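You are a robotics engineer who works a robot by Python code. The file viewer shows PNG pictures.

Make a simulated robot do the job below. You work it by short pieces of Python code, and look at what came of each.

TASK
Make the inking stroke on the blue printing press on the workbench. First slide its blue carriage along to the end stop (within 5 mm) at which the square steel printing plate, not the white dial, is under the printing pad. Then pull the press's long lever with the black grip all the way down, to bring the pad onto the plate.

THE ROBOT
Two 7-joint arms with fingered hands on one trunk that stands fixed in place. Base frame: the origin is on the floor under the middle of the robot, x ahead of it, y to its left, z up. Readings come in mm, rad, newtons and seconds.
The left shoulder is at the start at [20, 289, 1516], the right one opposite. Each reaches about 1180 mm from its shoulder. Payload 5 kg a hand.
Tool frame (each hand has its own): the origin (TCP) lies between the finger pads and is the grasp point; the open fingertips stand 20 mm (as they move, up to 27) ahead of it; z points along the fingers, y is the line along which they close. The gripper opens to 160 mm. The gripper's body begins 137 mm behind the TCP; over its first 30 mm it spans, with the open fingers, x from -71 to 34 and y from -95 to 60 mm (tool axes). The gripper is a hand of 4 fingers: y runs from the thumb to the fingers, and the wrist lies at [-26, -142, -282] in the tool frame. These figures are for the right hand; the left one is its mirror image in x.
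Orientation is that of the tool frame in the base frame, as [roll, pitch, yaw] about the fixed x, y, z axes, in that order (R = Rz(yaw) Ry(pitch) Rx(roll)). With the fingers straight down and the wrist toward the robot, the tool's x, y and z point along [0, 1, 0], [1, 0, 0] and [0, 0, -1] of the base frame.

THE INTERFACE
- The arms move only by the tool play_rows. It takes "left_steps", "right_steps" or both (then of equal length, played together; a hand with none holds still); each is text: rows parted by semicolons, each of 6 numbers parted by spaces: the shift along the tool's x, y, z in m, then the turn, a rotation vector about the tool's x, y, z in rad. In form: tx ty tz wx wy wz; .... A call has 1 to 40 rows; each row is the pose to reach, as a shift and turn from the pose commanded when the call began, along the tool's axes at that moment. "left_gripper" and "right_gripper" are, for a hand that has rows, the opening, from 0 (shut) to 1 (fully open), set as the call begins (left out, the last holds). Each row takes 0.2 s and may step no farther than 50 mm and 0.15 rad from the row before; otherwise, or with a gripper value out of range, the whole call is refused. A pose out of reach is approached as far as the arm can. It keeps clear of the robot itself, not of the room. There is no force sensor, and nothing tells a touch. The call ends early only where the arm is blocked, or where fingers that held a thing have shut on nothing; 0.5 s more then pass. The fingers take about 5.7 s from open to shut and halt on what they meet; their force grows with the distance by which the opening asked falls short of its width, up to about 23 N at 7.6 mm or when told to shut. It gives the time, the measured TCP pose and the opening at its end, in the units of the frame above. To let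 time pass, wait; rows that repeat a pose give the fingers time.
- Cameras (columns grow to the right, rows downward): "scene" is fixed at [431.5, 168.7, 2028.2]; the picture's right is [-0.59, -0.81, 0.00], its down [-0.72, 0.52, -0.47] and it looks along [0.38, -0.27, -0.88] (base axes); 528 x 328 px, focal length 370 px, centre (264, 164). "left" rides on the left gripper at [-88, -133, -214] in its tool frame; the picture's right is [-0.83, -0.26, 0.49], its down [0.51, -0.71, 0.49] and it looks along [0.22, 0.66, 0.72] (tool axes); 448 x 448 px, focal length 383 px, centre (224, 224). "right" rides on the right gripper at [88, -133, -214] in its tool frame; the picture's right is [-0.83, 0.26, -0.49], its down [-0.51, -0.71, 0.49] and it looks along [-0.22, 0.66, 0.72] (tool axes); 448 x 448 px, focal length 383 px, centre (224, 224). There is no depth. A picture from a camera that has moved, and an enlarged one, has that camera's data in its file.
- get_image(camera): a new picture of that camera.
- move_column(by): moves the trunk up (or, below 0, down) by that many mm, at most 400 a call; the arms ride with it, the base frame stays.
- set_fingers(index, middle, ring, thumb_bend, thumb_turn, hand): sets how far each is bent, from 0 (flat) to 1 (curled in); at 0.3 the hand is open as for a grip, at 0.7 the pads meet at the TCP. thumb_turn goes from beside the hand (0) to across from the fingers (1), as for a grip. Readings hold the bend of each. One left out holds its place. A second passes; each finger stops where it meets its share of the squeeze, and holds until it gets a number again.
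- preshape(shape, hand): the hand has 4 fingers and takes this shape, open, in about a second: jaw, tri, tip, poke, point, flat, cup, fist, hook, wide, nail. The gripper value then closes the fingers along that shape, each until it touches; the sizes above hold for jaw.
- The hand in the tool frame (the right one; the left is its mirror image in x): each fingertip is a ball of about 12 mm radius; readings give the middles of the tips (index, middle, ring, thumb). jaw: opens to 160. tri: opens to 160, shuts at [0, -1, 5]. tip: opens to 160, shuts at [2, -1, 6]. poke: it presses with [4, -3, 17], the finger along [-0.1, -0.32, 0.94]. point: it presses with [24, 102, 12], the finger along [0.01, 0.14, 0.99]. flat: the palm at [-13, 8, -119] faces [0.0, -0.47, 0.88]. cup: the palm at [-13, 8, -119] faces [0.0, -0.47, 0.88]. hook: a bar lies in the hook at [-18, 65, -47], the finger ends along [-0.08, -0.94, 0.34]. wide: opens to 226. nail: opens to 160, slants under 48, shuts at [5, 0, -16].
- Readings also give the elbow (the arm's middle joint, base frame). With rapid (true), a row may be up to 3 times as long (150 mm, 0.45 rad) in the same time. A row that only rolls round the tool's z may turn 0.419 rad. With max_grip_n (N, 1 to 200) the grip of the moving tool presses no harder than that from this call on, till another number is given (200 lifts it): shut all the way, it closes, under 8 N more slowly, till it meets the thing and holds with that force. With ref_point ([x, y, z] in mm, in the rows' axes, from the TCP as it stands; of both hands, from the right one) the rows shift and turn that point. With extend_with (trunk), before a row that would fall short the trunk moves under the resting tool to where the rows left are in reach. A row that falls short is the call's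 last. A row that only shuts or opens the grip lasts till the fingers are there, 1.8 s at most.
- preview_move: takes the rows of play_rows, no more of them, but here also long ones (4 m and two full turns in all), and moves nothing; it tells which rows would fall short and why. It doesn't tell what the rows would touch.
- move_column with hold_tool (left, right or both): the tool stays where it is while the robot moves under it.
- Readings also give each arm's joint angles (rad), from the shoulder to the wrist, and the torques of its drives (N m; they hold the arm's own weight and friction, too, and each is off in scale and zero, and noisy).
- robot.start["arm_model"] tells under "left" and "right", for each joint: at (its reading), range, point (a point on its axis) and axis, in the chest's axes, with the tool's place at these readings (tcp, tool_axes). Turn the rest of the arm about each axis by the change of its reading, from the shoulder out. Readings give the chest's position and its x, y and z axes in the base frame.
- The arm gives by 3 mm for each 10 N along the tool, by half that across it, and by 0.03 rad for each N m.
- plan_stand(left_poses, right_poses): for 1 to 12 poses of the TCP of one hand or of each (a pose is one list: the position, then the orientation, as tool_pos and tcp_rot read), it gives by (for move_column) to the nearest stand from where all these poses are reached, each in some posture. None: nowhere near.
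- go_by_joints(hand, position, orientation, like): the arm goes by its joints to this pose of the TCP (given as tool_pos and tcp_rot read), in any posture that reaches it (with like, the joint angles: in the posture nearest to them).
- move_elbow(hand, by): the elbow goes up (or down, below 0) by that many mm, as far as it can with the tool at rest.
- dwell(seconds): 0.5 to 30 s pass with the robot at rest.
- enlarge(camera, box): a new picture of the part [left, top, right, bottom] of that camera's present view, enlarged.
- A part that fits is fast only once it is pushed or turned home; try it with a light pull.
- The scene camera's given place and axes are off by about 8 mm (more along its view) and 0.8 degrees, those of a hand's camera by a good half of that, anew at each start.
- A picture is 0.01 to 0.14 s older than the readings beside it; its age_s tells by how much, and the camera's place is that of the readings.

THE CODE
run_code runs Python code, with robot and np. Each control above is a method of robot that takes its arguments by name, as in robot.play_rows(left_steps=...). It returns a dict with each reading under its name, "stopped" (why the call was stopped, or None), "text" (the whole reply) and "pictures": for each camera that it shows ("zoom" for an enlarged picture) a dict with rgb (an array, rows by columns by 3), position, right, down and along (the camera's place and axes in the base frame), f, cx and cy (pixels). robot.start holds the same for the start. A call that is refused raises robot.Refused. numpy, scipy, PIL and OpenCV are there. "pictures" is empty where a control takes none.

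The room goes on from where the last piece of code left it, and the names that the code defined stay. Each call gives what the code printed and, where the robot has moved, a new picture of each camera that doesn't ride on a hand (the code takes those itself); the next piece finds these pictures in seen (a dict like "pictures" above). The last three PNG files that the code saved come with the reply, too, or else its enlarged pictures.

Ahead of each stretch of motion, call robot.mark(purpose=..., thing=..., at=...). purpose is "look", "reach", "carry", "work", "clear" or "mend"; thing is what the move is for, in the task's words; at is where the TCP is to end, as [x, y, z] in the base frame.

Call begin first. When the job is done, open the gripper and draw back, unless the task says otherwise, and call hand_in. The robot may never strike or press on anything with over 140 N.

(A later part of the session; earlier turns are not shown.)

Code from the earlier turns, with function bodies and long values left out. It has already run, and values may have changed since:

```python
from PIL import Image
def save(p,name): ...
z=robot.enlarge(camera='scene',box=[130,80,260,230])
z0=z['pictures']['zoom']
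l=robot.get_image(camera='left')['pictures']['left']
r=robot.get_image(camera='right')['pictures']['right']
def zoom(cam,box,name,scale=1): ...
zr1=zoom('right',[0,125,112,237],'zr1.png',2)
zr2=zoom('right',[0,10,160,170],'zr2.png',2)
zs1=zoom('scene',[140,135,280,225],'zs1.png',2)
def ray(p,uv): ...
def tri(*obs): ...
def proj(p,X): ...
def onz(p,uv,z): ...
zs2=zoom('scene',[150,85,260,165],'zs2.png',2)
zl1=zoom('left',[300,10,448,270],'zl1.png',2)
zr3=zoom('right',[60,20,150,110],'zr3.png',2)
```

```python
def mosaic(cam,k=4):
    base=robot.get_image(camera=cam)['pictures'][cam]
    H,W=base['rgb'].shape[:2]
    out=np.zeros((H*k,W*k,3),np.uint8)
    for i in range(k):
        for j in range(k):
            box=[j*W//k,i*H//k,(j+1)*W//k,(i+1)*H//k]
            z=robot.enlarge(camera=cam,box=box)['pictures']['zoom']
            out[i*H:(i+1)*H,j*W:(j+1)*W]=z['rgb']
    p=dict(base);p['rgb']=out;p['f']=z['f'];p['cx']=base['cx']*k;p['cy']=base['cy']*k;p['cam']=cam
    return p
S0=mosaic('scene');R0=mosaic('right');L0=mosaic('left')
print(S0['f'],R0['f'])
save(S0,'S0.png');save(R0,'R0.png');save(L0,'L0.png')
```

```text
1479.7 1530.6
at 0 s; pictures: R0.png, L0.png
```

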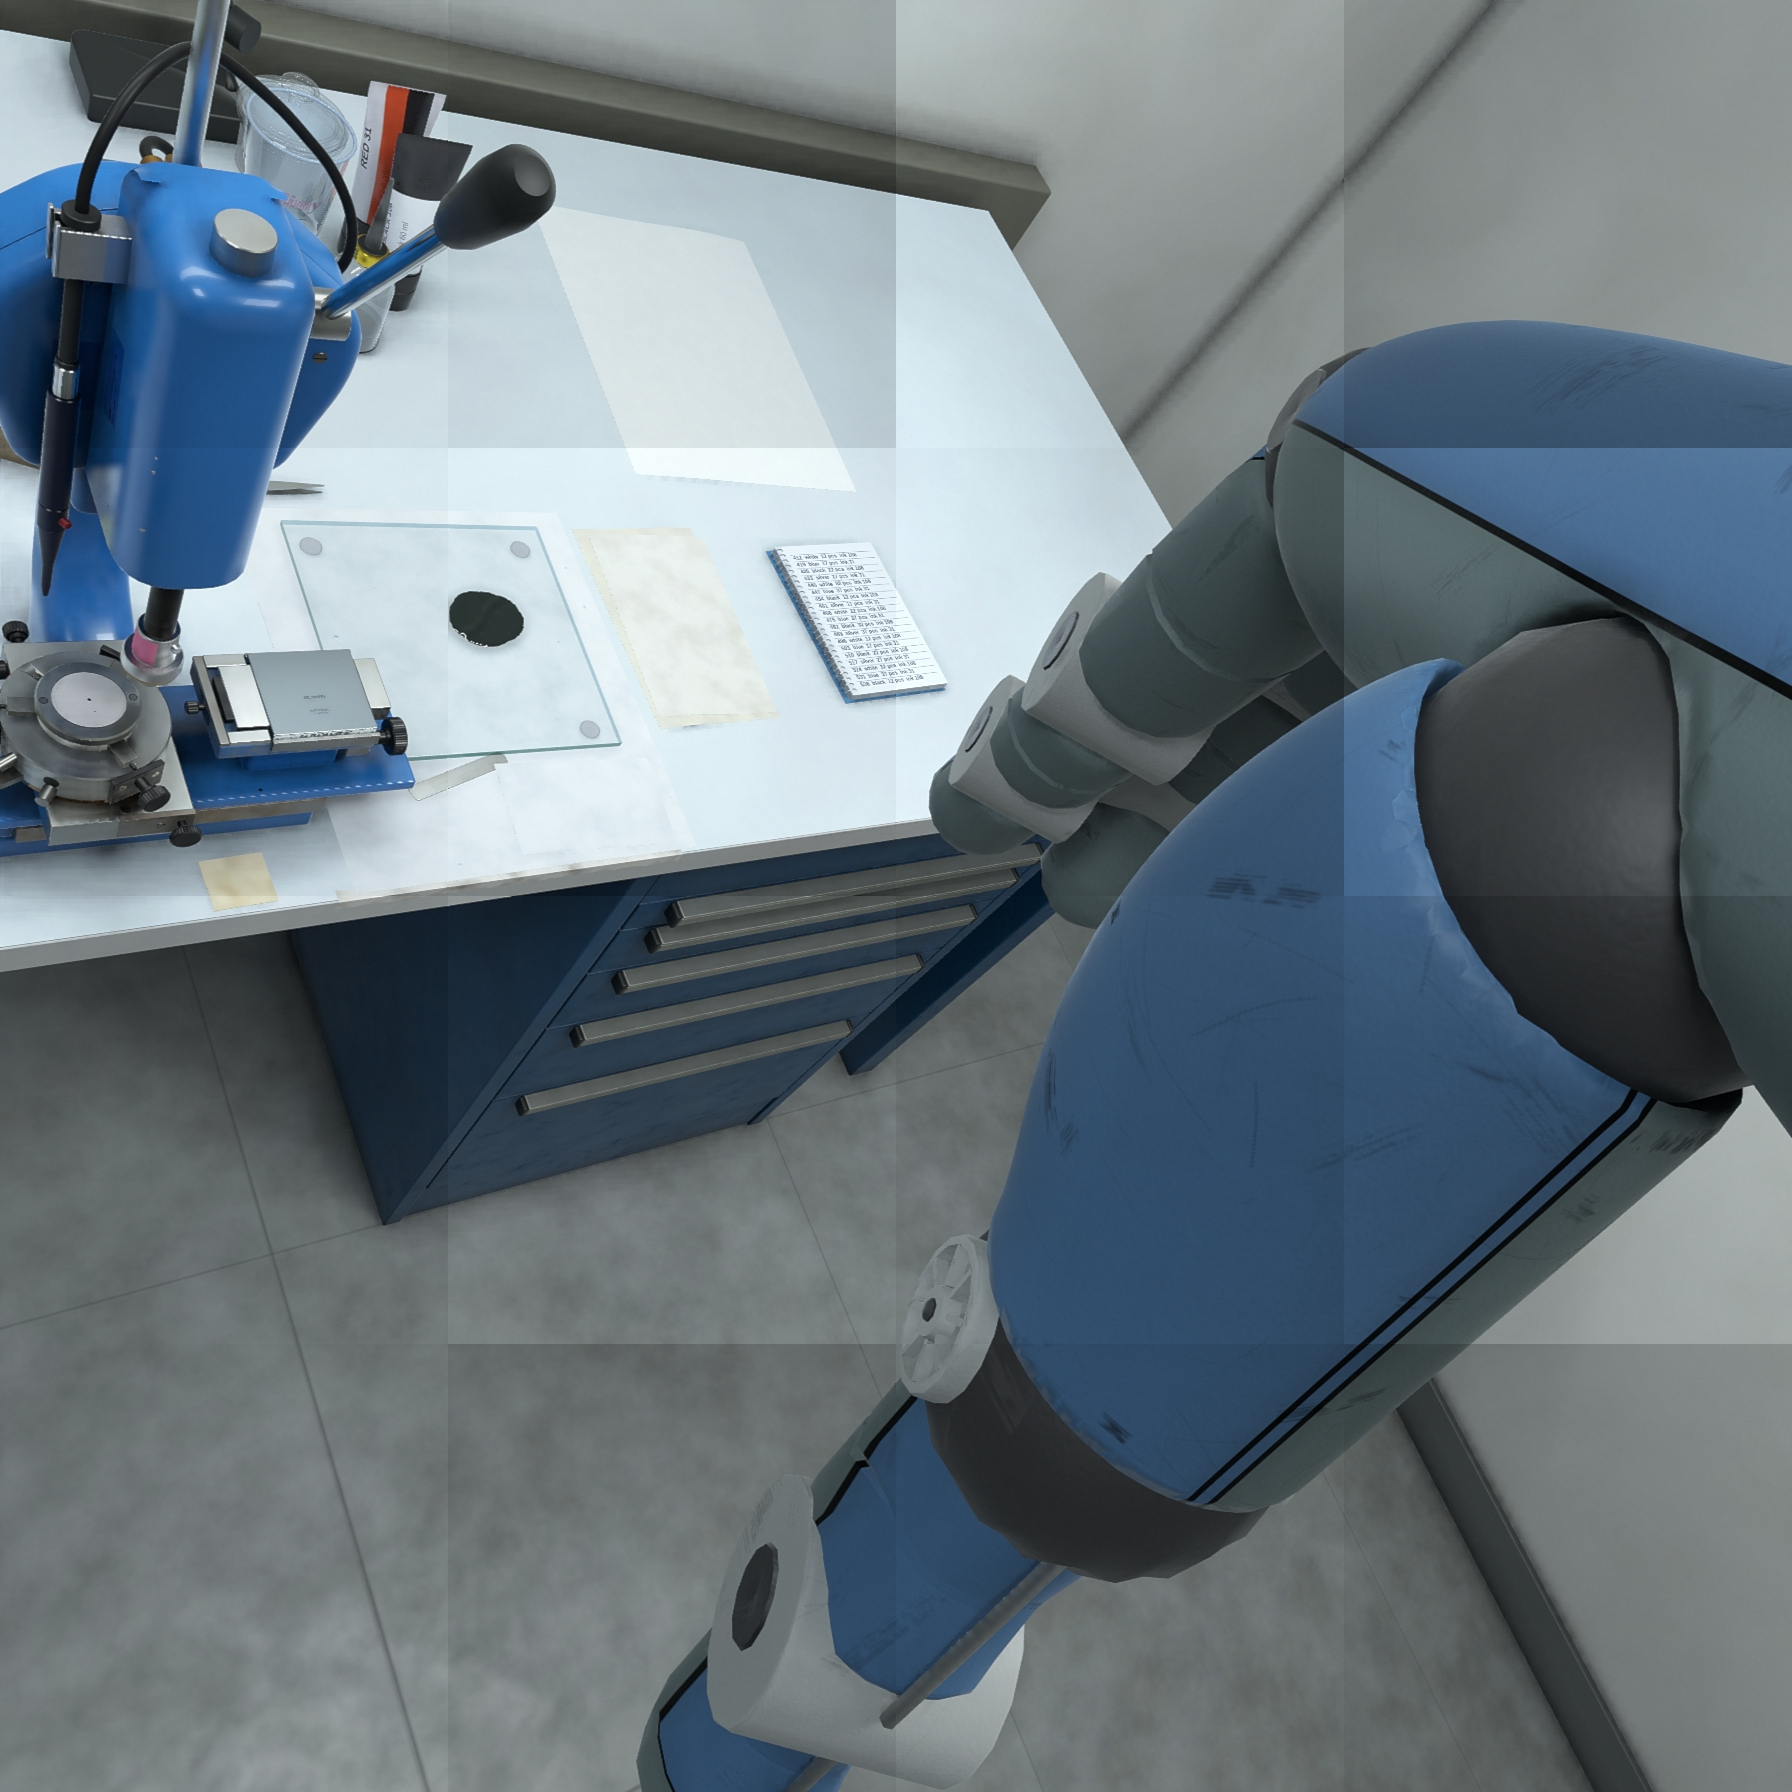

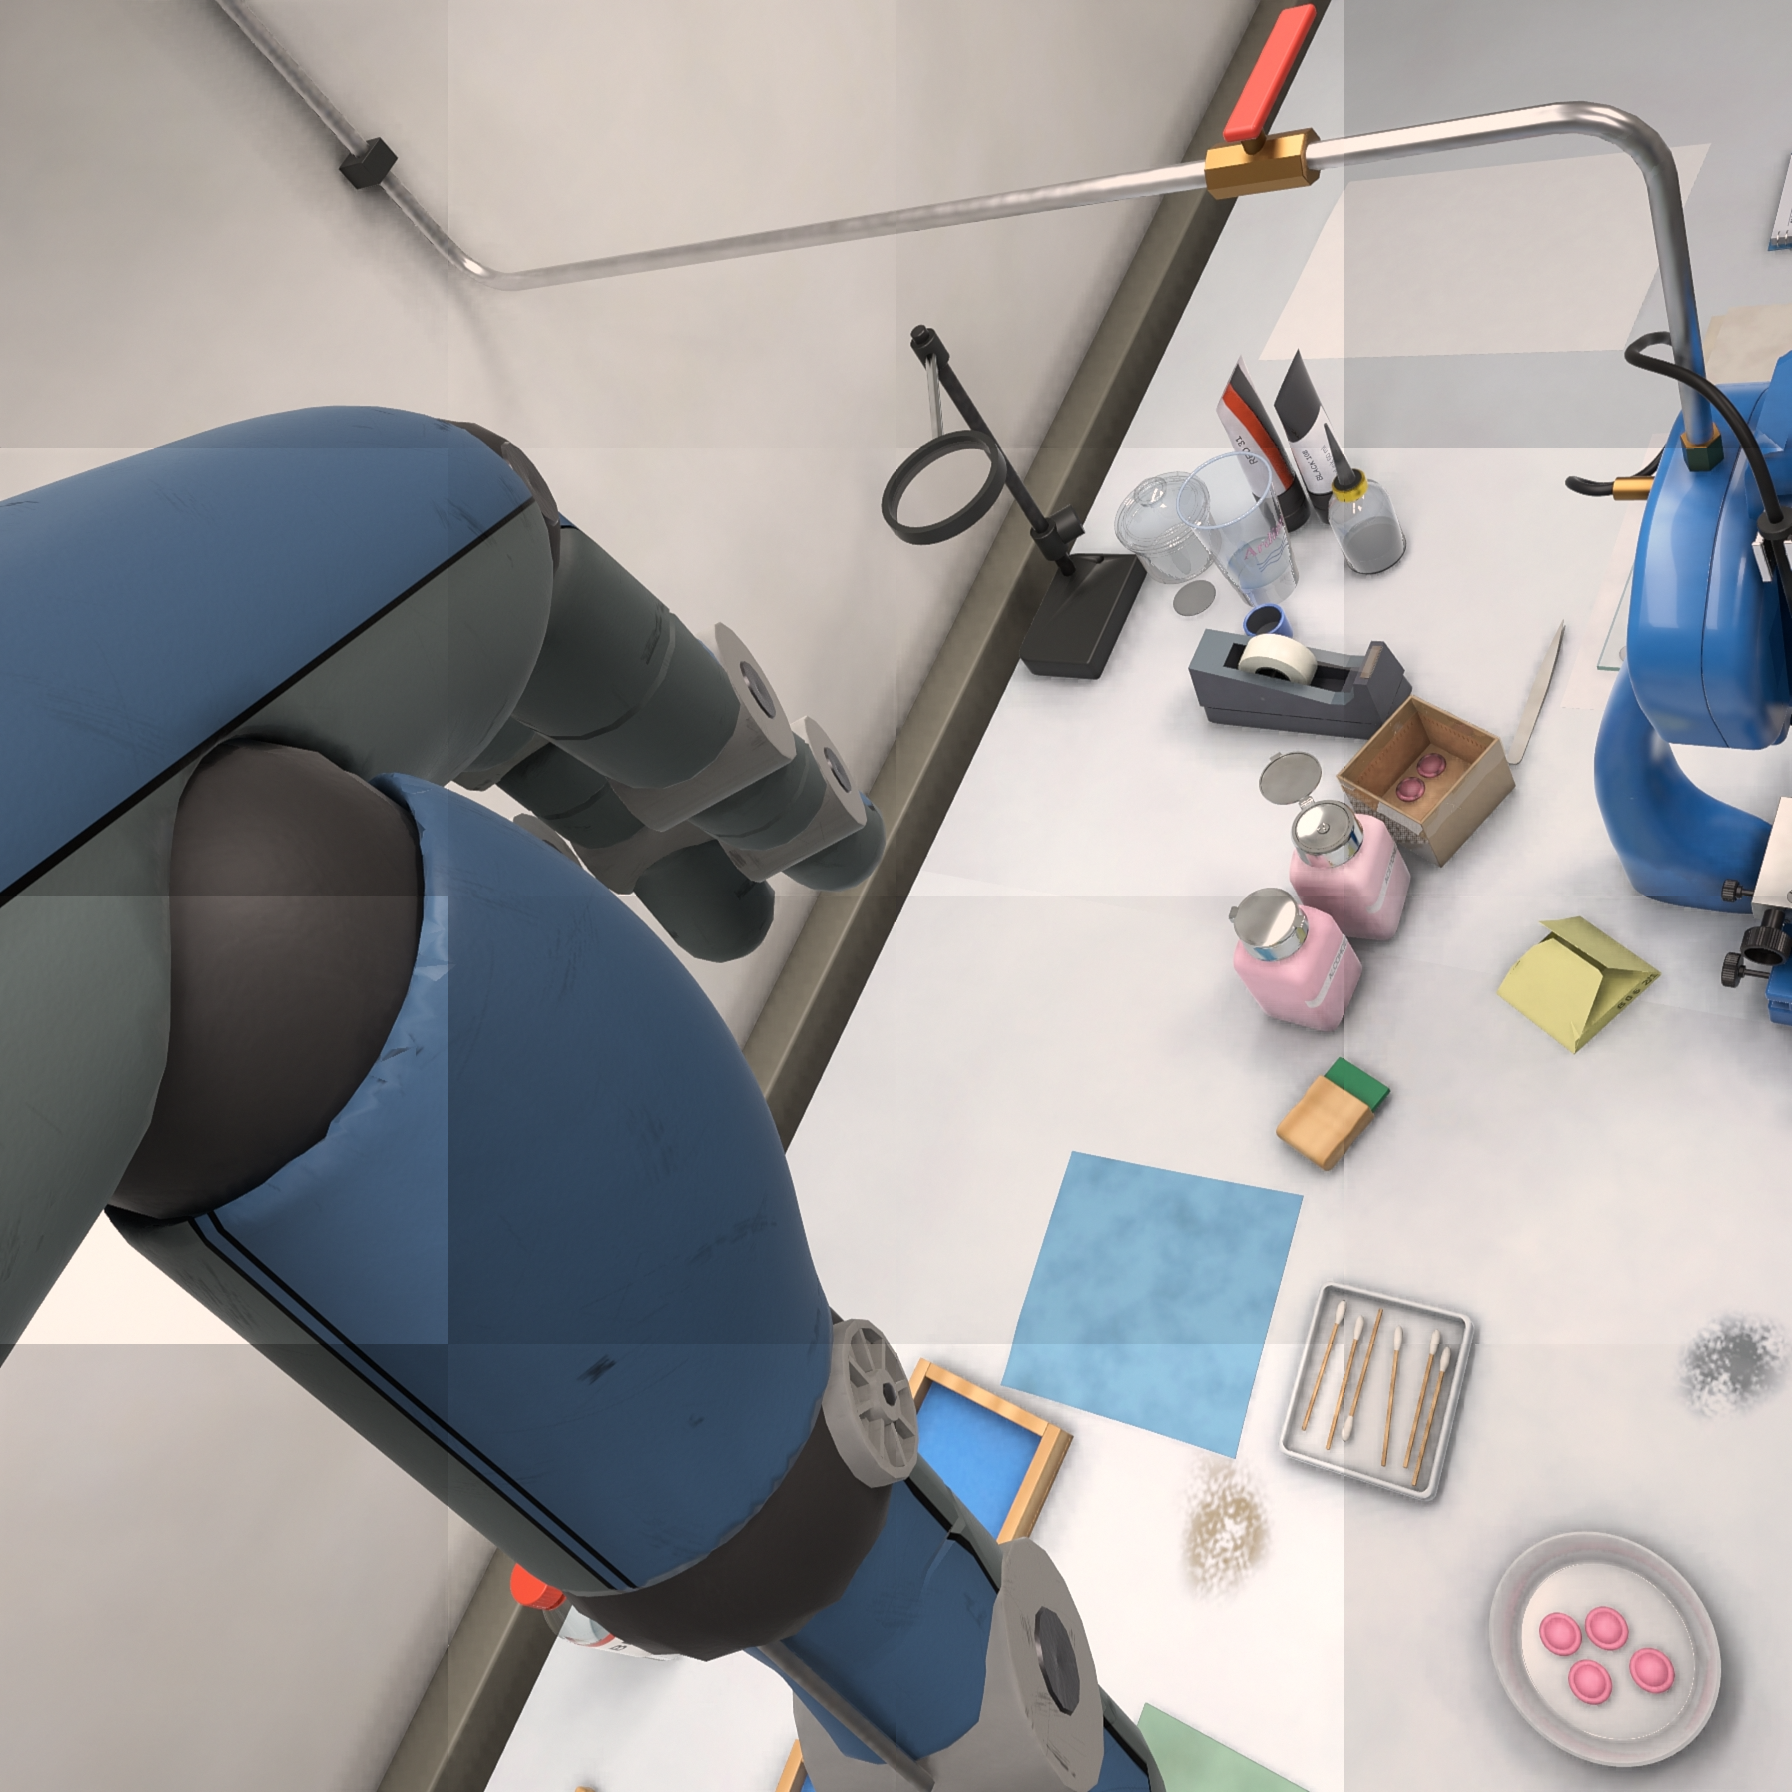

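View /workdir/runs/start0/S0.png

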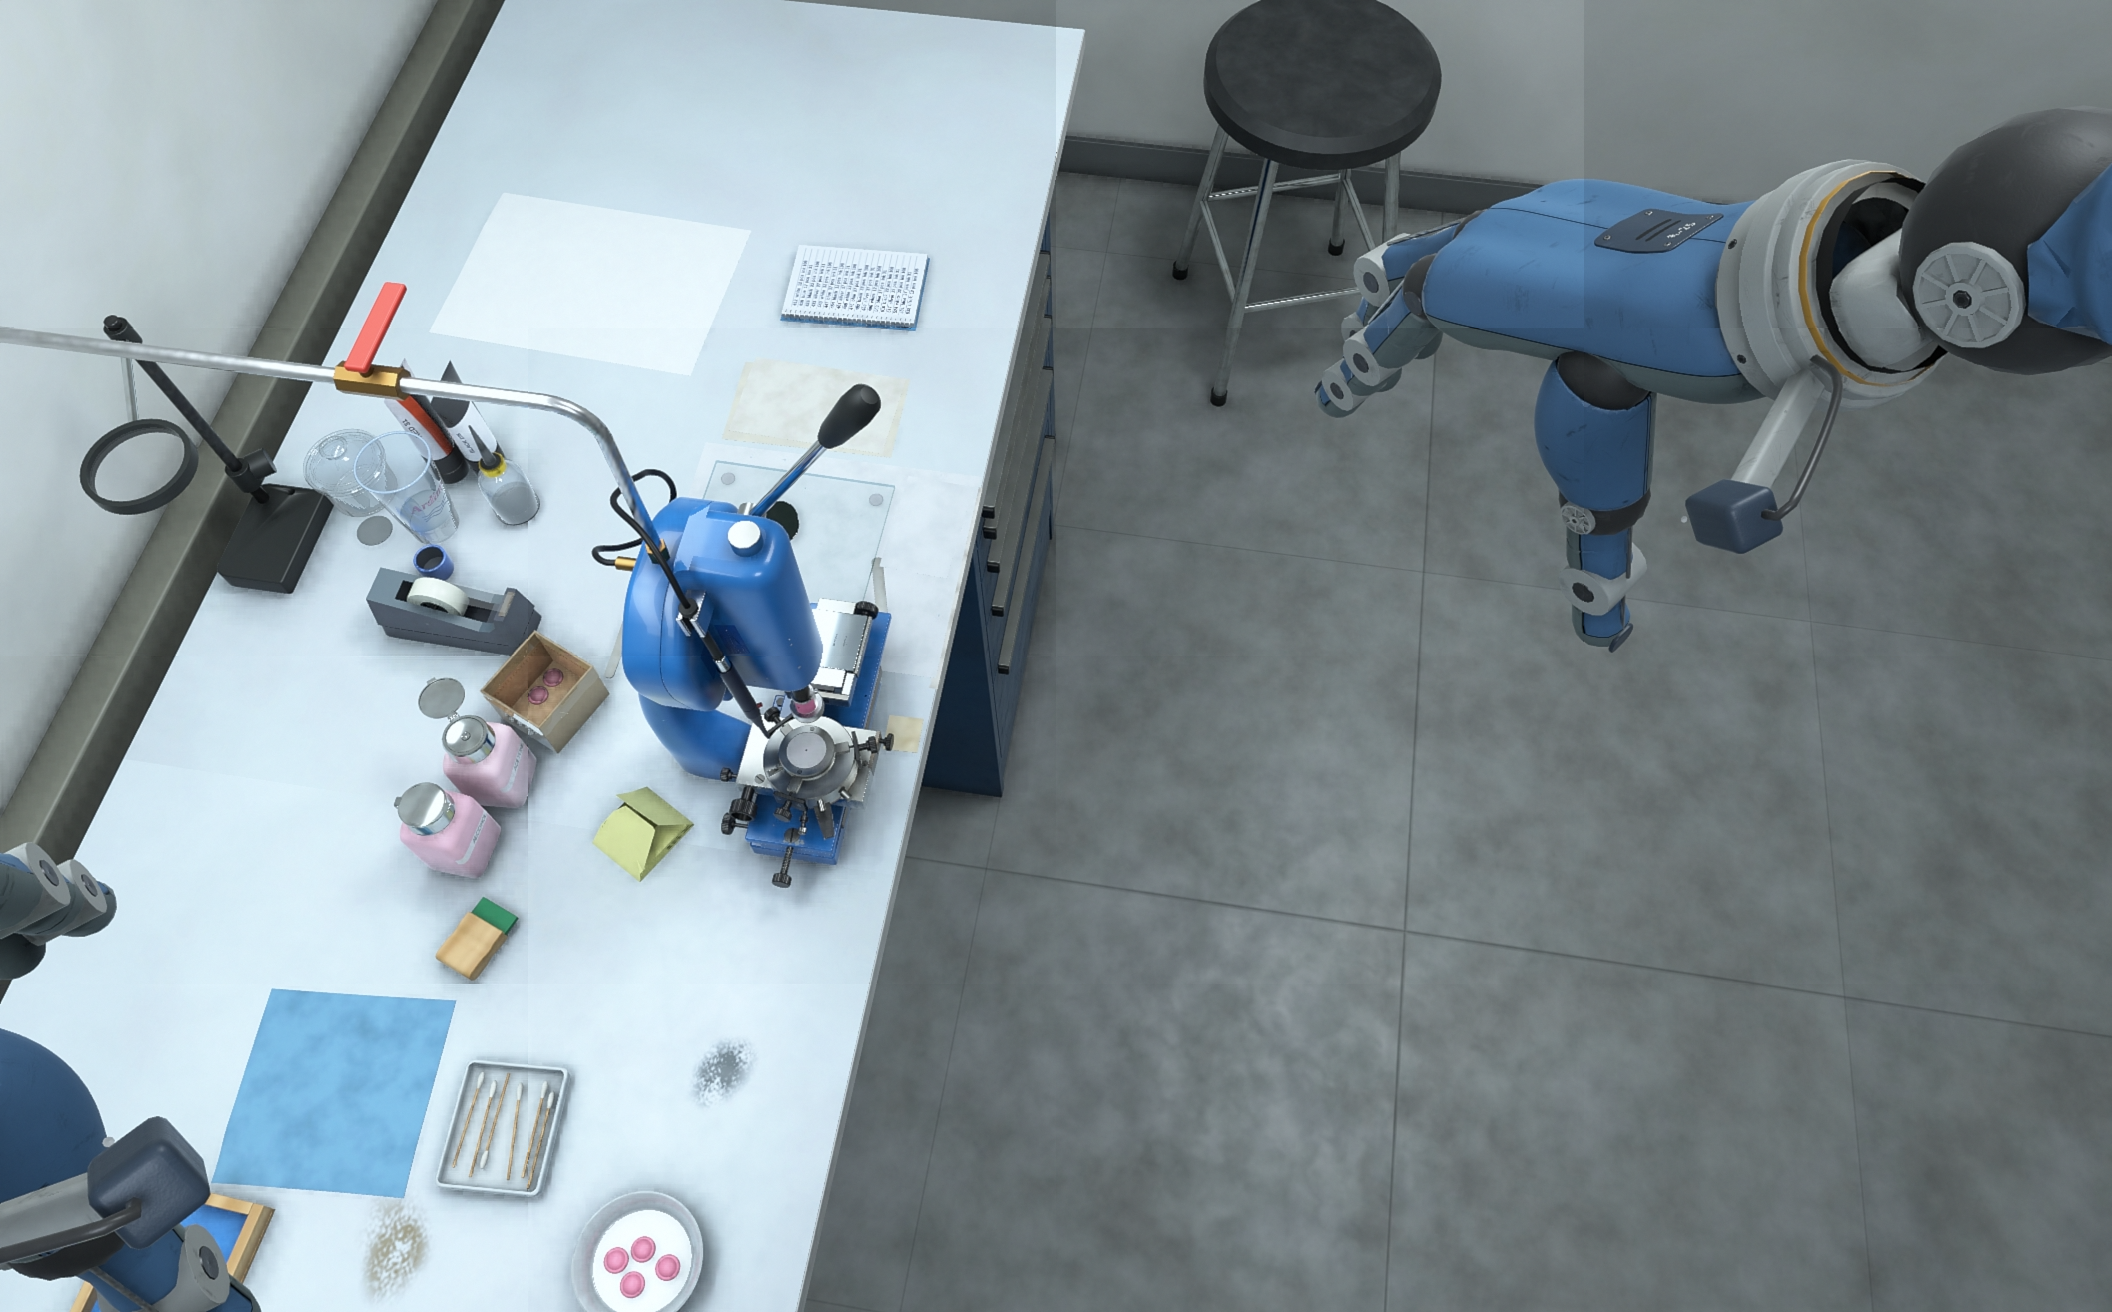

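```python
from scipy.spatial.transform import Rotation as Rot
from scipy.optimize import least_squares
for p,c in ((zr1,'right'),(zr2,'right'),(zr3,'right'),(zs1,'scene'),(zs2,'scene'),(zl1,'left')): p['cam']=c
CAL={'scene':np.zeros(6),'right':np.zeros(6),'left':np.zeros(6)}
def corr(p,cal=None):
    c=(cal or CAL)[p['cam']]
    M=np.stack([p['right'],p['down'],p['along']],1)
    M2=M@Rot.from_rotvec(c[3:]).as_matrix()
    q={k:p[k] for k in ('f','cx','cy')}
    q['position']=p['position']+M@c[:3];q['right'],q['down'],q['along']=M2.T
    return q
def T(*obs): return tri(*[(corr(p),uv) for p,uv in obs])
def P(p,X): return proj(corr(p),X)
def Z(p,uv,z): return onz(corr(p),uv,z)
S,R,L=S0,R0,L0
PTS={
'pA':('t',[(S,(430,332)),(L,(1259,359))]),
'pB':('t',[(S,(504,193)),(R,(745,242)),(L,(1347,183))]),
'pC':('t',[(S,(751,231)),(R,(856,491)),(L,(1711,143))]),
'pD':('t',[(S,(692,375)),(R,(636,473))]),
'c1':('t',[(S,(272,989)),(L,(1073,1151))]),
'c2':('t',[(S,(456,1000)),(L,(1303,1196))]),
'c3':('t',[(S,(404,1198)),(L,(1236,1458))]),
'c4':('t',[(S,(213,1182)),(L,(1002,1384))]),
't1':('t',[(zr1,(523,706)),(zs1,(617,320))]),
't2':('t',[(zr1,(555,801)),(zs1,(680,325))]),
't3':('t',[(zr1,(428,821)),(zs1,(670,388))]),
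'gf1':('',[(S,(728,478)),(R,(520,549))]),
'gf2':('',[(S,(876,499)),(R,(590,729))]),
'g1':('',[(S,(716,461)),(R,(537,527))]),
'g2':('',[(S,(895,486)),(R,(621,743))]),
'g0':('',[(L,(1597,667)),(R,(281,521))]),
'b1':('t',[(S,(745,361)),(R,(690,528))]),
'b2':('t',[(S,(911,379)),(R,(777,718))]),
'b3':('t',[(S,(891,456)),(R,(661,728))]),
'b4':('t',[(S,(722,440)),(R,(574,530))]),
'n1':('',[(S,(799,245)),(R,(871,542))]),
'n2':('',[(S,(928,254)),(R,(946,684))]),
'disc':('t',[(S,(375,531)),(L,(1194,598))]),
'cab':('f',[(S,(1001,796)),(R,(385,1224))]),
'tile':('f',[(S,(987,869)),(R,(272,1254))]),
'bt':('',[(S,(450,360)),(R,(472,145)),(L,(1298,349))]),
'bt2':('',[(R,(400,133)),(L,(1274,405))]),
'rt':('',[(S,(404,359)),(R,(446,95)),(L,(1240,356))]),
'rt2':('',[(R,(371,81)),(L,(1217,408))]),
'noz':('',[(S,(473,426)),(R,(392,179)),(L,(1328,424))]),
'tw':('',[(R,(324,487)),(L,(1563,621))]),
'dial':('',[(zr1,(178,399)),(zs1,(466,383))]),
'topk':('',[(zr2,(344,267)),(zs2,(372,399))]),
'lend':('',[(zr3,(727,240)),(zs2,(629,113))]),
'k1':('',[(S,(615,1260)),(L,(1560,1633))]),
'k3':('',[(S,(667,1267)),(L,(1651,1670))]),
'env':('',[(S,(641,880)),(L,(1576,1053))]),
'env2':('',[(S,(693,825)),(L,(1660,973))]),
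'box':('',[(S,(482,692)),(L,(1338,777))]),
'box2':('',[(S,(536,632)),(L,(1413,698))]),
'lamp':('',[(S,(115,322)),(L,(920,332))]),
'vh':('',[(S,(396,284)),(L,(1300,7))]),
}
def BA(PTS,extra=None,verbose=True):
    names=list(PTS)
    X0=np.array([T(*PTS[n][1])[0] for n in names])
    x0=np.concatenate([CAL['scene'],CAL['right'],CAL['left'],[860],X0.ravel()])
    def res(x,detail=False):
        cal={'scene':x[:6],'right':x[6:12],'left':x[12:18]};zt=x[18];X=x[19:].reshape(-1,3)
        out=[x[:3]/np.array([5,5,8]),x[3:6]/0.009,x[6:9]/np.array([3,3,4]),x[9:12]/0.005,x[12:15]/np.array([3,3,4]),x[15:18]/0.005]
        cache={};det={}
        for n,Xi in zip(names,X):
            k,obs=PTS[n];det[n]=[]
            for p,uv in obs:
                if id(p) not in cache: cache[id(p)]=corr(p,cal)
                e=(proj(cache[id(p)],Xi)-uv)/p['f']*1500/1.2
                out.append(e);det[n].append(e.round(1).tolist())
            if k=='t': out.append([(Xi[2]-zt)/0.7])
            if k=='f': out.append([Xi[2]/3])
        if extra: out.append(extra(cal))
        return det if detail else np.concatenate(out)
    s=least_squares(res,x0,x_scale='jac',loss='soft_l1',f_scale=2)
    x=s.x
    CAL.update({'scene':x[:6],'right':x[6:12],'left':x[12:18]})
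    cov=np.linalg.inv(s.jac.T@s.jac);sd=np.sqrt(np.diag(cov))
    print('cost',s.cost,'zt',x[18],sd[18]);
    for k in CAL: print(k,CAL[k][:3].round(1),np.degrees(CAL[k][3:]).round(2))
    det=res(x,True);X=x[19:].reshape(-1,3)
    if verbose:
        for i,n in enumerate(names): print(n,X[i].round(1),sd[19+3*i:22+3*i].round(1),det[n])
    return dict(zip(names,X)),x[18]
np.set_printoptions(suppress=True,linewidth=150)
XX,zt=BA(PTS)
```

```text
cost 16.406751627366376 zt 809.8417184309579 6.018118903421979
scene [-4.2 -1.4  4.6] [ 0.69 -0.81  0.5 ]
right [-1.8  3.  -2.5] [-0.05 -0.17 -0.24]
left [-0.4 -3.  -0.5] [-0.06 -0.   -0.03]
pA [1699.   106.   809.9] [9.2 5.1 6.1] [[0.2, -0.4], [-0.1, 0.4]]
pB [1838.1  -47.7  809.6] [10.5  5.6  6.1] [[-0.2, -0.3], [-0.6, -0.6], [0.9, -0.2]]
pC [1617.8 -244.   810. ] [8.8 5.6 6. ] [[0.4, -0.3], [0.2, 0.4], [-0.5, 0.4]]
pD [1479.   -89.1  810. ] [7.7 4.9 6.1] [[-1.1, 0.3], [0.4, 0.7]]
c1 [1115.6  515.7  809.9] [5.3 4.8 6.1] [[0.4, -0.3], [-0.4, 0.2]]
c2 [1014.7  395.1  809.8] [4.7 4.2 6.1] [[-0.3, 0.5], [0.3, -0.4]]
c3 [894.8 495.2 809.8] [4.3 4.5 6.1] [[-0.1, -0.6], [-0.0, 0.4]]
c4 [995.4 613.  809.8] [4.8 5.2 6.1] [[-0.0, -0.5], [-0.1, 0.4]]
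t1 [1022.3  -41.8  809.7] [4.8 3.9 6. ] [[-0.4, -0.4], [0.8, -0.5]]
t2 [1000.6  -64.6  809.8] [4.6 3.9 6. ] [[0.1, -0.2], [0.2, 0.4]]
t3 [975.5 -41.2 809.9] [4.5 3.9 6. ] [[-0.0, 0.3], [-0.5, -0.2]]
gf1 [1340.4  -54.5  811. ] [7.3 4.5 6.9] [[-0.0, 0.3], [0.2, -0.1]]
gf2 [1230.5 -160.3  810.8] [6.8 4.5 7.2] [[-0.0, 0.1], [0.1, -0.0]]
g1 [1363.6  -55.   815.2] [7.5 4.5 6.9] [[0.0, -0.5], [-0.3, 0.1]]
g2 [1228.5 -182.4  817.2] [6.8 4.6 7.2] [[0.0, -0.1], [-0.1, 0.0]]
g0 [1240.9   72.5  814.6] [6.  4.2 5.9] [[-0.1, -0.3], [-0.2, 0.3]]
b1 [1461.  -144.5  809.8] [7.5 4.9 6.1] [[0.2, 0.3], [0.2, -0.3]]
b2 [1336.  -270.3  809.9] [6.7 5.1 6.1] [[-0.6, 0.9], [0.7, 0.1]]
b3 [1266.3 -200.9  809.9] [6.2 4.7 6.1] [[-0.2, 0.2], [0.2, 0.1]]
b4 [1387.6  -75.4  809.7] [7.  4.7 6.1] [[0.8, -1.3], [-1.0, -0.2]]
n1 [1561.  -273.   817.6] [9.7 5.6 7.6] [[0.1, -0.4], [-0.3, 0.1]]
n2 [1464.2 -378.   816.9] [9.4 6.  8. ] [[-0.2, 0.6], [0.5, -0.1]]
disc [1495.4  258.   809.9] [7.6 4.7 6.1] [[0.0, -0.2], [-0.0, 0.2]]
cab [1201.5 -243.6   -0.3] [6.7 6.4 3. ] [[0.4, 0.1], [-0.1, -0.3]]
tile [1120.2 -161.1    0.1] [6.5 6.2 3. ] [[-0.0, 0.2], [0.1, -0.0]]
bt [1513.7  113.3  945.7] [7.8 4.5 5.6] [[0.0, 0.6], [0.3, -0.0], [-0.1, -0.2]]
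bt2 [1477.6  149.5  945.1] [7.6 4.4 5.6] [[-0.2, 0.2], [-0.1, -0.2]]
rt [1536.3  147.2  951.2] [7.9 4.5 5.6] [[0.1, -0.2], [-0.4, 0.3], [-0.2, -0.3]]
rt2 [1495.4  182.4  954.8] [7.8 4.5 5.6] [[0.6, -0.6], [0.3, 0.8]]
noz [1431.2  130.3  944.6] [7.2 4.3 5.5] [[-1.0, 0.8], [0.2, 0.2], [0.4, -0.5]]
tw [1288.7   68.4  812.8] [6.4 4.3 6. ] [[-0.1, 0.1], [-0.0, -0.1]]
dial [987.1  49.8 912. ] [4.8 3.6 6.1] [[-0.0, 0.0], [-0.0, -0.0]]
topk [1002.3   32.4 1203.5] [4.6 3.1 4.7] [[-0.1, 0.0], [-0.0, -0.2]]
lend [ 968.9  -61.6 1313. ] [4.4 3.  4.3] [[0.0, -0.0], [-0.0, 0.0]]
k1 [754.9 381.5 813.6] [ 4.4  4.  11.4] [[0.0, -0.2], [-0.1, 0.1]]
k3 [727.5 352.4 810. ] [ 4.2  3.9 10.6] [[-0.1, 0.3], [0.1, -0.2]]
env [1020.4  219.4  800.2] [ 6.5  3.9 10.8] [[0.4, 0.7], [-0.2, -0.4]]
env2 [1035.7  157.3  808.4] [6.2 3.9 9.7] [[-0.1, -0.2], [0.1, 0.1]]
box [1233.4  247.4  860.5] [ 8.4  4.1 10. ] [[-0.3, -0.2], [0.2, 0.1]]
box2 [1263.   180.5  855.2] [8.3 4.2 9.4] [[0.5, 0.3], [-0.3, -0.2]]
lamp [1578.3  328.8 1088.1] [9.6 4.6 6.5] [[-0.5, 0.0], [0.5, -0.0]]
vh [1194.6  135.  1341.3] [5.7 3.4 4.3] [[0.1, 0.0], [-0.1, -0.0]]
at 0 s; pictures: none, as the robot has not moved
```

```python
e1=Z(S0,(1084,30),zt);e2=Z(S0,(800,1300),zt);e3=Z(R0,(0,948),zt);e4=Z(R0,(930,818),zt)
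print(e1,e2,e3,e4, np.degrees(np.arctan2(*(e2-e1)[[1,0]])),np.degrees(np.arctan2(*(e3-e4)[[1,0]])))
print('car FR',T((zr1,(829,563)),(zs1,(620,133))))
print('knob',T((zr1,(790,471)),(zs1,(575,127))))
print('plate FR',T((zr1,(755,462)),(zs1,(579,139))))
print('plate FL',T((zr1,(546,472)),(zs1,(553,238))))
print('clampR back',T((zr1,(748,317)),(zs1,(490,107))))
print('xy FL top',T((zr1,(101,652)),(zs1,(571,476))))
print('xy FR top',T((zr1,(388,617)),(zs1,(600,348))))
print('xy BL top',T((zr1,(7,288)),(zs1,(339,441))))
print('knob front low',T((zr1,(371,670)),(zs1,(617,368))))
print('knob front up',T((zr1,(309,595)),(zs1,(587,373))))
print('pad holder',T((zr1,(305,322)),(zs1,(468,304))))
print('lever root',T((zr3,(222,570)),(zs2,(393,362))))
print('grip base',T((zr3,(515,375)),(zs2,(540,203))))
print('grip end',T((zr3,(727,240)),(zs2,(629,113))))
zs3=zoom('scene',[175,140,263,195],'zs3.png',2);zs3['cam']='scene'
zs4=zoom('scene',[160,172,248,227],'zs4.png',2);zs4['cam']='scene'
zr4=zoom('right',[40,145,115,220],'zr4.png',2);zr4['cam']='right'
```

```text
[1659.2 -734.1  809.8] [647.6 281.7 809.8] [899.3  29.2 809.8] [1332.5 -406.   809.8] 134.88130515452863 134.86804311789376
car FR (array([1089.5,  -91.7,  851. ]), [0.3, 0.3])
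knob (array([1092.9,  -70.6,  874.4]), [0.0, 0.0])
plate FR (array([1074.8,  -64.3,  893.8]), [0.3, 0.3])
plate FL (array([1034.1,  -24.4,  897.4]), [0.4, 0.4])
clampR back (array([1115.6,  -39. ,  895.6]), [0.4, 0.4])
xy FL top (array([934. ,  31.9, 879.9]), [0.1, 0.1])
xy FR top (array([980.5, -14. , 881.9]), [0.5, 0.5])
xy BL top (array([1014.1,  109.2,  876.7]), [0.2, 0.2])
knob front low (array([972.3, -16.7, 869.5]), [0.1, 0.1])
knob front up (array([965.8,   0.3, 897. ]), [0.2, 0.2])
pad holder (array([1005.2,   31.9,  941.6]), [0.2, 0.2])
lever root (array([1042.2,   11.2, 1158.9]), [0.4, 0.4])
grip base (array([ 994. ,  -36.6, 1260.4]), [1.0, 1.0])
grip end (array([ 968.9,  -61.6, 1312.9]), [0.0, 0.0])
zs3.png (1056, 656) 4412.4 1064.8 286.2
zs4.png (1056, 656) 4412.4 1243.6 -95.4
zr4.png (896, 896) 4571.2 2198.2 943.8
at 0 s; pictures: zs3.png, zs4.png, zr4.png
```

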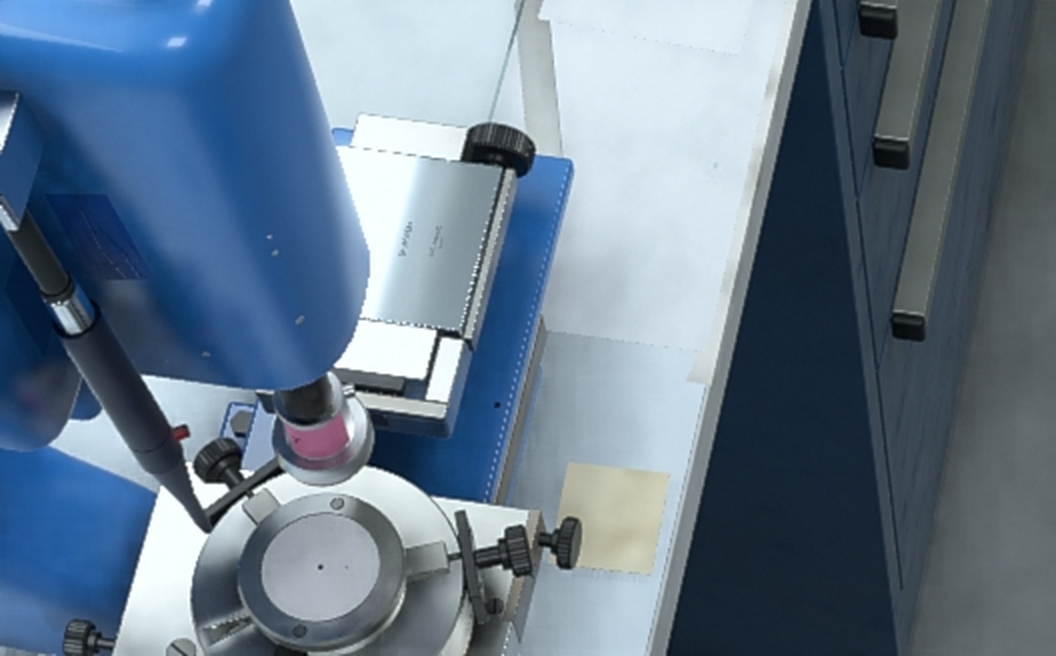

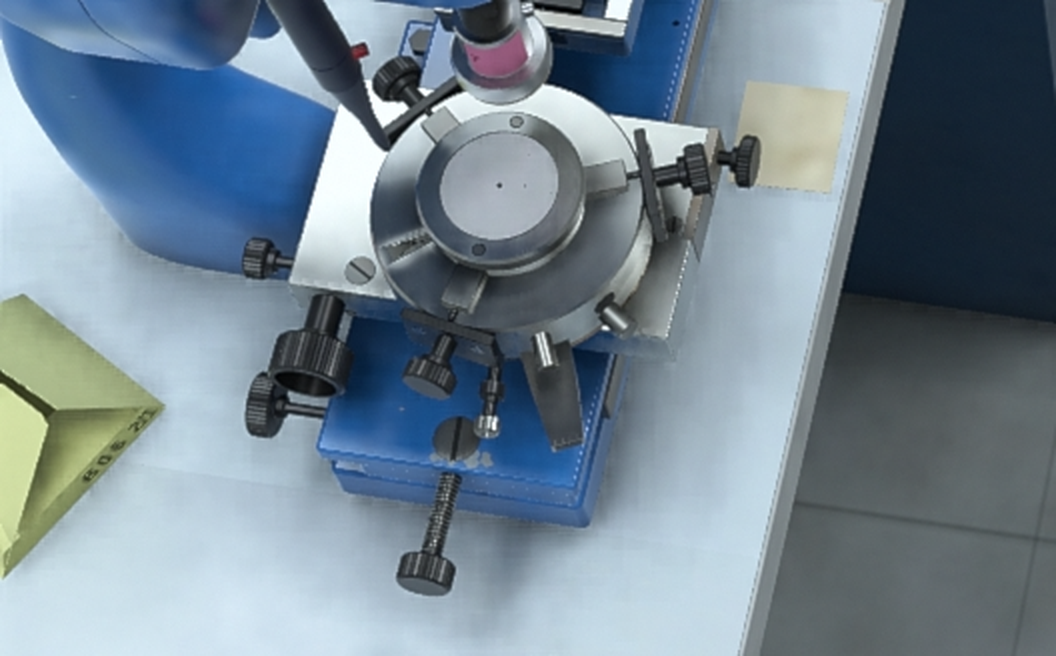

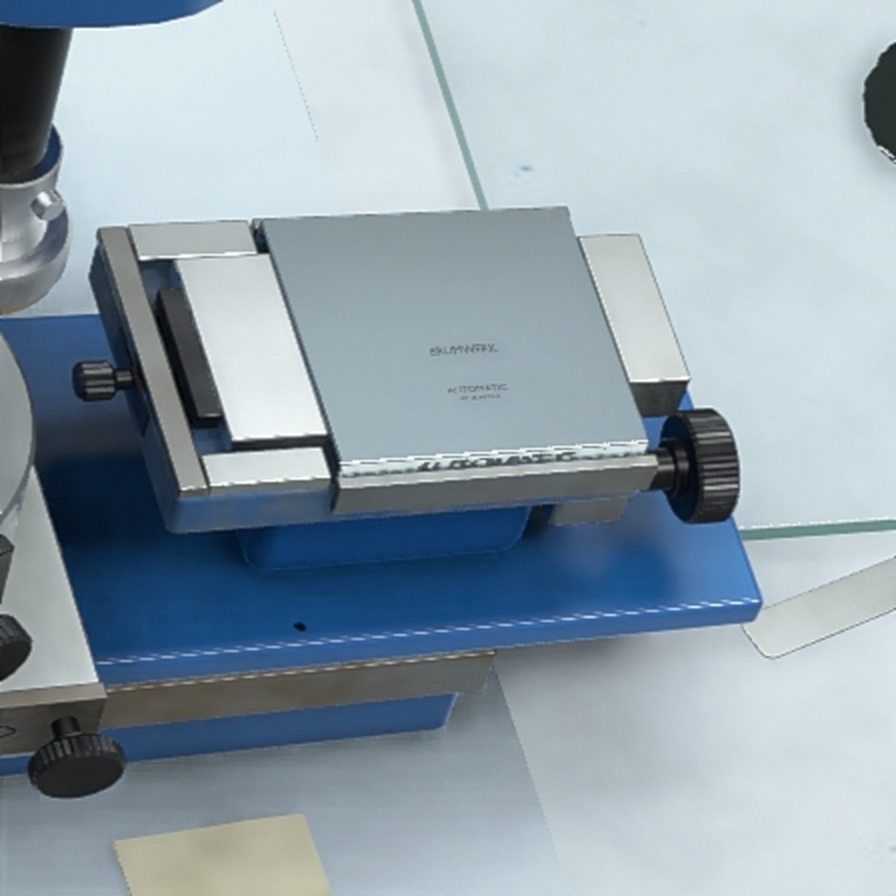

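```python
a=np.radians(134.87);U=np.array([np.cos(a),np.sin(a),0]);V=np.array([U[1],-U[0],0]);ZZ=np.array([0,0,1.]);O=np.array([1004,32,0.])
def pf(X):
    X=np.array(X)-O;return np.array([X@U,X@V,X[2]]).round(1)
def bf(u,v,z): return O+u*U+v*V+z*ZZ
def TP(*obs):
    x,e=T(*obs);return pf(x),e
print('dial',pf(XX['dial']),'topk',pf(XX['topk']))
print('car FR',TP((zr4,(760,600)),(zs3,(572,159))))
print('speck',TP((zr4,(300,627)),(zs3,(497,405))))
print('text1',TP((zr4,(464,350)),(zs3,(405,239))))
print('text2',TP((zr4,(478,389)),(zs3,(435,241))))
print('clamp back R',TP((zr4,(639,234)),(zs3,(359,114))))
print('plate FR',TP((zr4,(646,442)),(zs3,(503,167))))
print('plate FL',TP((zr4,(338,464)),(zs3,(461,332))))
print('knob',TP((zr4,(708,465)),(zs3,(500,149))))
for n,uv,z in [('plate BR',(568,207),897),('plate BL',(262,221),897),('clamp FR',(689,380),895.5),('car edge',(100,662),851),('car edge',(758,602),851),('car back',(10,317),851),('car back',(95,315),851),('car right',(692,395),851),('car right',(735,520),851),('base FR bot',(446,727),zt),('base front',(10,775),zt),('frame FL',(180,497),895),('frame BL',(98,228),895)]:
    print(n,pf(Z(zr4,uv,z)))
for n,uv,z in [('car BR',(333,128),851),('car FR',(572,159),851),('car edge',(492,500),851)]:
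    print(n,pf(Z(zs3,uv,z)))
for n,uv,z in [('car BL',(318,449),851),('car FL',(578,488),851),('base FL',(588,527),zt),('base BL',(342,490),zt),('stop knob',(426,572),835),('stop screw',(452,475),835)]:
    print(n,pf(Z(zs4,uv,z)))
print('lever root',TP((zr3,(222,570)),(zs2,(393,362))))
print('grip base',TP((zr3,(515,375)),(zs2,(540,203))))
print('grip end',TP((zr3,(727,240)),(zs2,(629,113))))
print('edge',pf(e2),'glass',pf(XX['g0']),pf(XX['g1']),pf(XX['g2']))
print('right tcp',pf(robot.start['right_tool_pos']),'r shoulder',pf([20,-289,1516]),'l shoulder',pf([20,289,1516]),'left tcp',pf(robot.start['left_tool_pos']))
```

```text
dial [ 24.6   0.5 912. ] topk [   1.4   -0.9 1203.5]
car FR (array([-147.1,  -27.2,  852.4]), [0.0, 0.0])
speck (array([-61.9, -22.4, 850. ]), [0.1, 0.1])
text1 (array([-90. ,   5.6, 895.1]), [0.2, 0.2])
text2 (array([-89.9,  -3.7, 896.2]), [0.0, 0.0])
clamp back R (array([-129. ,   28.6,  896.4]), [0.2, 0.2])
plate FR (array([-116.3,  -18.4,  897.7]), [0.2, 0.2])
plate FL (array([-61.1, -18.2, 897.2]), [0.1, 0.1])
knob (array([-135.9,   -9.9,  874.5]), [0.6, 0.6])
plate BR [-117.4   35.2  897. ]
plate BL [-61.9  34.8 897. ]
clamp FR [-129.1   -4.1  895.5]
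car edge [-26.2 -26.4 851. ]
car edge [-147.2  -26.9  851. ]
car back [-28.7  48.7 851. ]
car back [-43.4  48.1 851. ]
car right [-148.9   21.9  851. ]
car right [-148.4   -7.8  851. ]
base FR bot [-96.5 -23.8 809.8]
base front [-17.1 -24.1 809.8]
frame FL [-34.1 -21.1 895. ]
frame BL [-34.5  36.1 895. ]
car BR [-147.7   48.8  851. ]
car FR [-148.  -27.  851.]
car edge [-30.4 -28.1 851. ]
car BL [ 86.9  48.4 851. ]
car FL [ 87.  -27.7 851. ]
base FL [ 83.9 -23.6 809.8]
base BL [ 83.8  50.5 809.8]
stop knob [112.8  13.1 835. ]
stop screw [ 83.  13. 835.]
lever root (array([ -41.7,   12.4, 1158.9]), [0.4, 0.4])
grip base (array([ -41.6,  -55.5, 1260.4]), [1.0, 1.0])
grip end (array([ -41.6,  -90.9, 1312.9]), [0.0, 0.0])
edge [428.4 -76.4 809.8] glass [-138.4  196.4  814.6] [-315.4  193.5  815.2] [-310.3    7.8  817.2]
right tcp [  32.5 -439.2 1386.9] r shoulder [ 466.7 -923.8 1516. ] l shoulder [ 876.4 -516.1 1516. ] left tcp [ 445.1   67.9 1458.4]
at 0 s; pictures: none, as the robot has not moved
```

```python
ST=dict(robot.start)
def pose(st=None,h='right'):
    st=st or ST
    return np.array(st[h+'_tool_pos'],float),Rot.from_euler('xyz',st[h+'_tcp_rot']).as_matrix()
def rows(poses,base):
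    p0,R0_=base;out=[]
    for p,Rm in poses:
        t=R0_.T@(p-p0)/1000;w=Rot.from_matrix(R0_.T@Rm).as_rotvec()
        out.append(' '.join('%.5f'%x for x in (*t,*w)))
    return '; '.join(out)
def dv(u,v,z):
    d=u*U+v*V+z*ZZ;return d/np.linalg.norm(d)
def frame(z,yhint):
    x=np.cross(yhint,z);x/=np.linalg.norm(x);return np.stack([x,np.cross(z,x),z],1)
def aslist(ps): return [list(map(float,[*p,*Rot.from_matrix(Rm).as_euler('xyz')])) for p,Rm in ps]
TIP={'index':[11.5,90.5,5],'middle':[-19,92,6],'ring':[-48,93,0],'thumb':[0,-93,3],'wrist':[-26,-142,-282],'cam':[88,-133,-214]}
Rp=frame(dv(0.2,0.38,-0.9),dv(-np.sin(np.radians(18)),np.cos(np.radians(18)),0.3))
def pushpose(u,v,z): return bf(u,v,z)-Rp@np.array(TIP['index']),Rp
for k,t in TIP.items(): print(k,pf(pushpose(-28,-39,870)[0]+Rp@t))
PIV=np.array([-41.6,18.5,1150.]);RG=170
def levpose(th,r=None,off=0):
    r=r or RG;t=np.radians(th)
    c=bf(PIV[0],PIV[1]-r*np.sin(t),PIV[2]+r*np.cos(t))
    t2=np.radians(th+off)
    Rm=frame(dv(0,np.sin(t2),-np.cos(t2)),-U)
    return c-Rm@np.array([-4,0,5.]),Rm
ps=[pushpose(-40,-70,930),pushpose(-36,-39,870),pushpose(66,-39,870),pushpose(55,-130,930),pushpose(0,-200,1250),levpose(34,250)]+[levpose(t) for t in (34,60,90,110,130,150)]
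print(robot.plan_stand(right_poses=aslist(ps))['text'])
for d in (200,260,320):
    r=robot.preview_move(right_steps=rows([(p+[0,0,d],Rm) for p,Rm in ps],pose()))
    print(d,r['text'],[k for k in r])
```

```text
index [-28. -39. 870.]
middle [-56.7 -43.7 860.6]
ring [-85.2 -51.1 857.7]
thumb [  16.3 -207.4  810.9]
wrist [ -50.3 -365.6 1045.1]
cam [  66.8 -307.7 1020.3]
solution.py:74: UserWarning: Gimbal lock detected. Setting third angle to zero since it is not possible to uniquely determine all angles.
by: None
200 right hand would fall short: row 12 (row 12: the arm is stretched; short by 56.0 mm and 0.332 rad; the last pose is in reach with the trunk moved by -300.0 mm; with extend_with the robot looks for a place from which the rows are in reach)
right fingertips at the last pose, as now bent (base frame): [[1039.0, -120.0, 1214.0], [1059.0, -102.0, 1200.0], [1075.0, -87.0, 1180.0], [916.0, 16.0, 1206.0]] ['stopped', 'text', 'right hand would fall short', 'right fingertips at the last pose, as now bent (base frame)', 'pictures']
260 right hand would fall short: row 12 (row 12: the arm is stretched; short by 45.0 mm and 0.262 rad; the last pose is in reach with the trunk moved by -250.0 mm; with extend_with the robot looks for a place from which the rows are in reach)
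right fingertips at the last pose, as now bent (base frame): [[1039.0, -120.0, 1274.0], [1059.0, -102.0, 1260.0], [1075.0, -87.0, 1240.0], [915.0, 16.0, 1266.0]] ['stopped', 'text', 'right hand would fall short', 'right fingertips at the last pose, as now bent (base frame)', 'pictures']
320 right hand would fall short: row 12 (row 12: the arm is stretched; short by 31.0 mm and 0.175 rad; the last pose is in reach with the trunk moved by -200.0 mm; with extend_with the robot looks for a place from which the rows are in reach)
right fingertips at the last pose, as now bent (base frame): [[1039.0, -120.0, 1334.0], [1058.0, -102.0, 1320.0], [1075.0, -87.0, 1300.0], [915.0, 16.0, 1326.0]] ['stopped', 'text', 'right hand would fall short', 'right fingertips at the last pose, as now bent (base frame)', 'pictures']
at 0 s; pictures: scene
```

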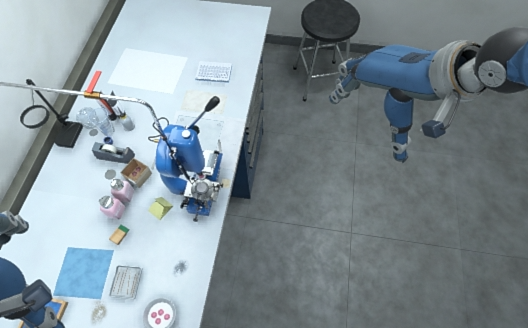

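```python
def upd(r,show=True):
    ST.update({k:v for k,v in r.items() if k not in('pictures','text')})
    if show:
        print('stopped',r.get('stopped'),'t',r.get('time'))
        for k in ('right_tool_pos','right_tcp_rot','right_grip_width','right_fingertips','right_joint angles','right_joint torques','right_elbow','chest position'): print(' ',k,r.get(k))
    return r
robot.mark(purpose='reach',thing='blue carriage',at=[float(x) for x in pushpose(-38,-39,870)[0]])
r=upd(robot.move_column(by=-260))
R1=mosaic('right');L1=mosaic('left')
save(R1,'R1.png');save(L1,'L1.png')
```

```text
stopped None t 3.9
  right_tool_pos [668.9, -256.5, 1127.7]
  right_tcp_rot [-3.137, 0.002, 1.571]
  right_grip_width 159.6
  right_fingertips [[11.7, 90.3, 4.8], [-18.7, 91.5, 6.3], [-48.1, 93.3, -0.6], [-0.1, -93.4, 3.3]]
  right_joint angles [2.826, -0.014, 0.003, 2.005, 0.03, -0.171, -0.017]
  right_joint torques [33.37, -0.66, -0.26, -23.51, 0.47, 4.31, -0.19]
  right_elbow [190.0, -280.4, 1670.0]
  chest position [9.5, 1.9, 1255.1]
at 4 s; pictures: scene, R1.png, L1.png
```

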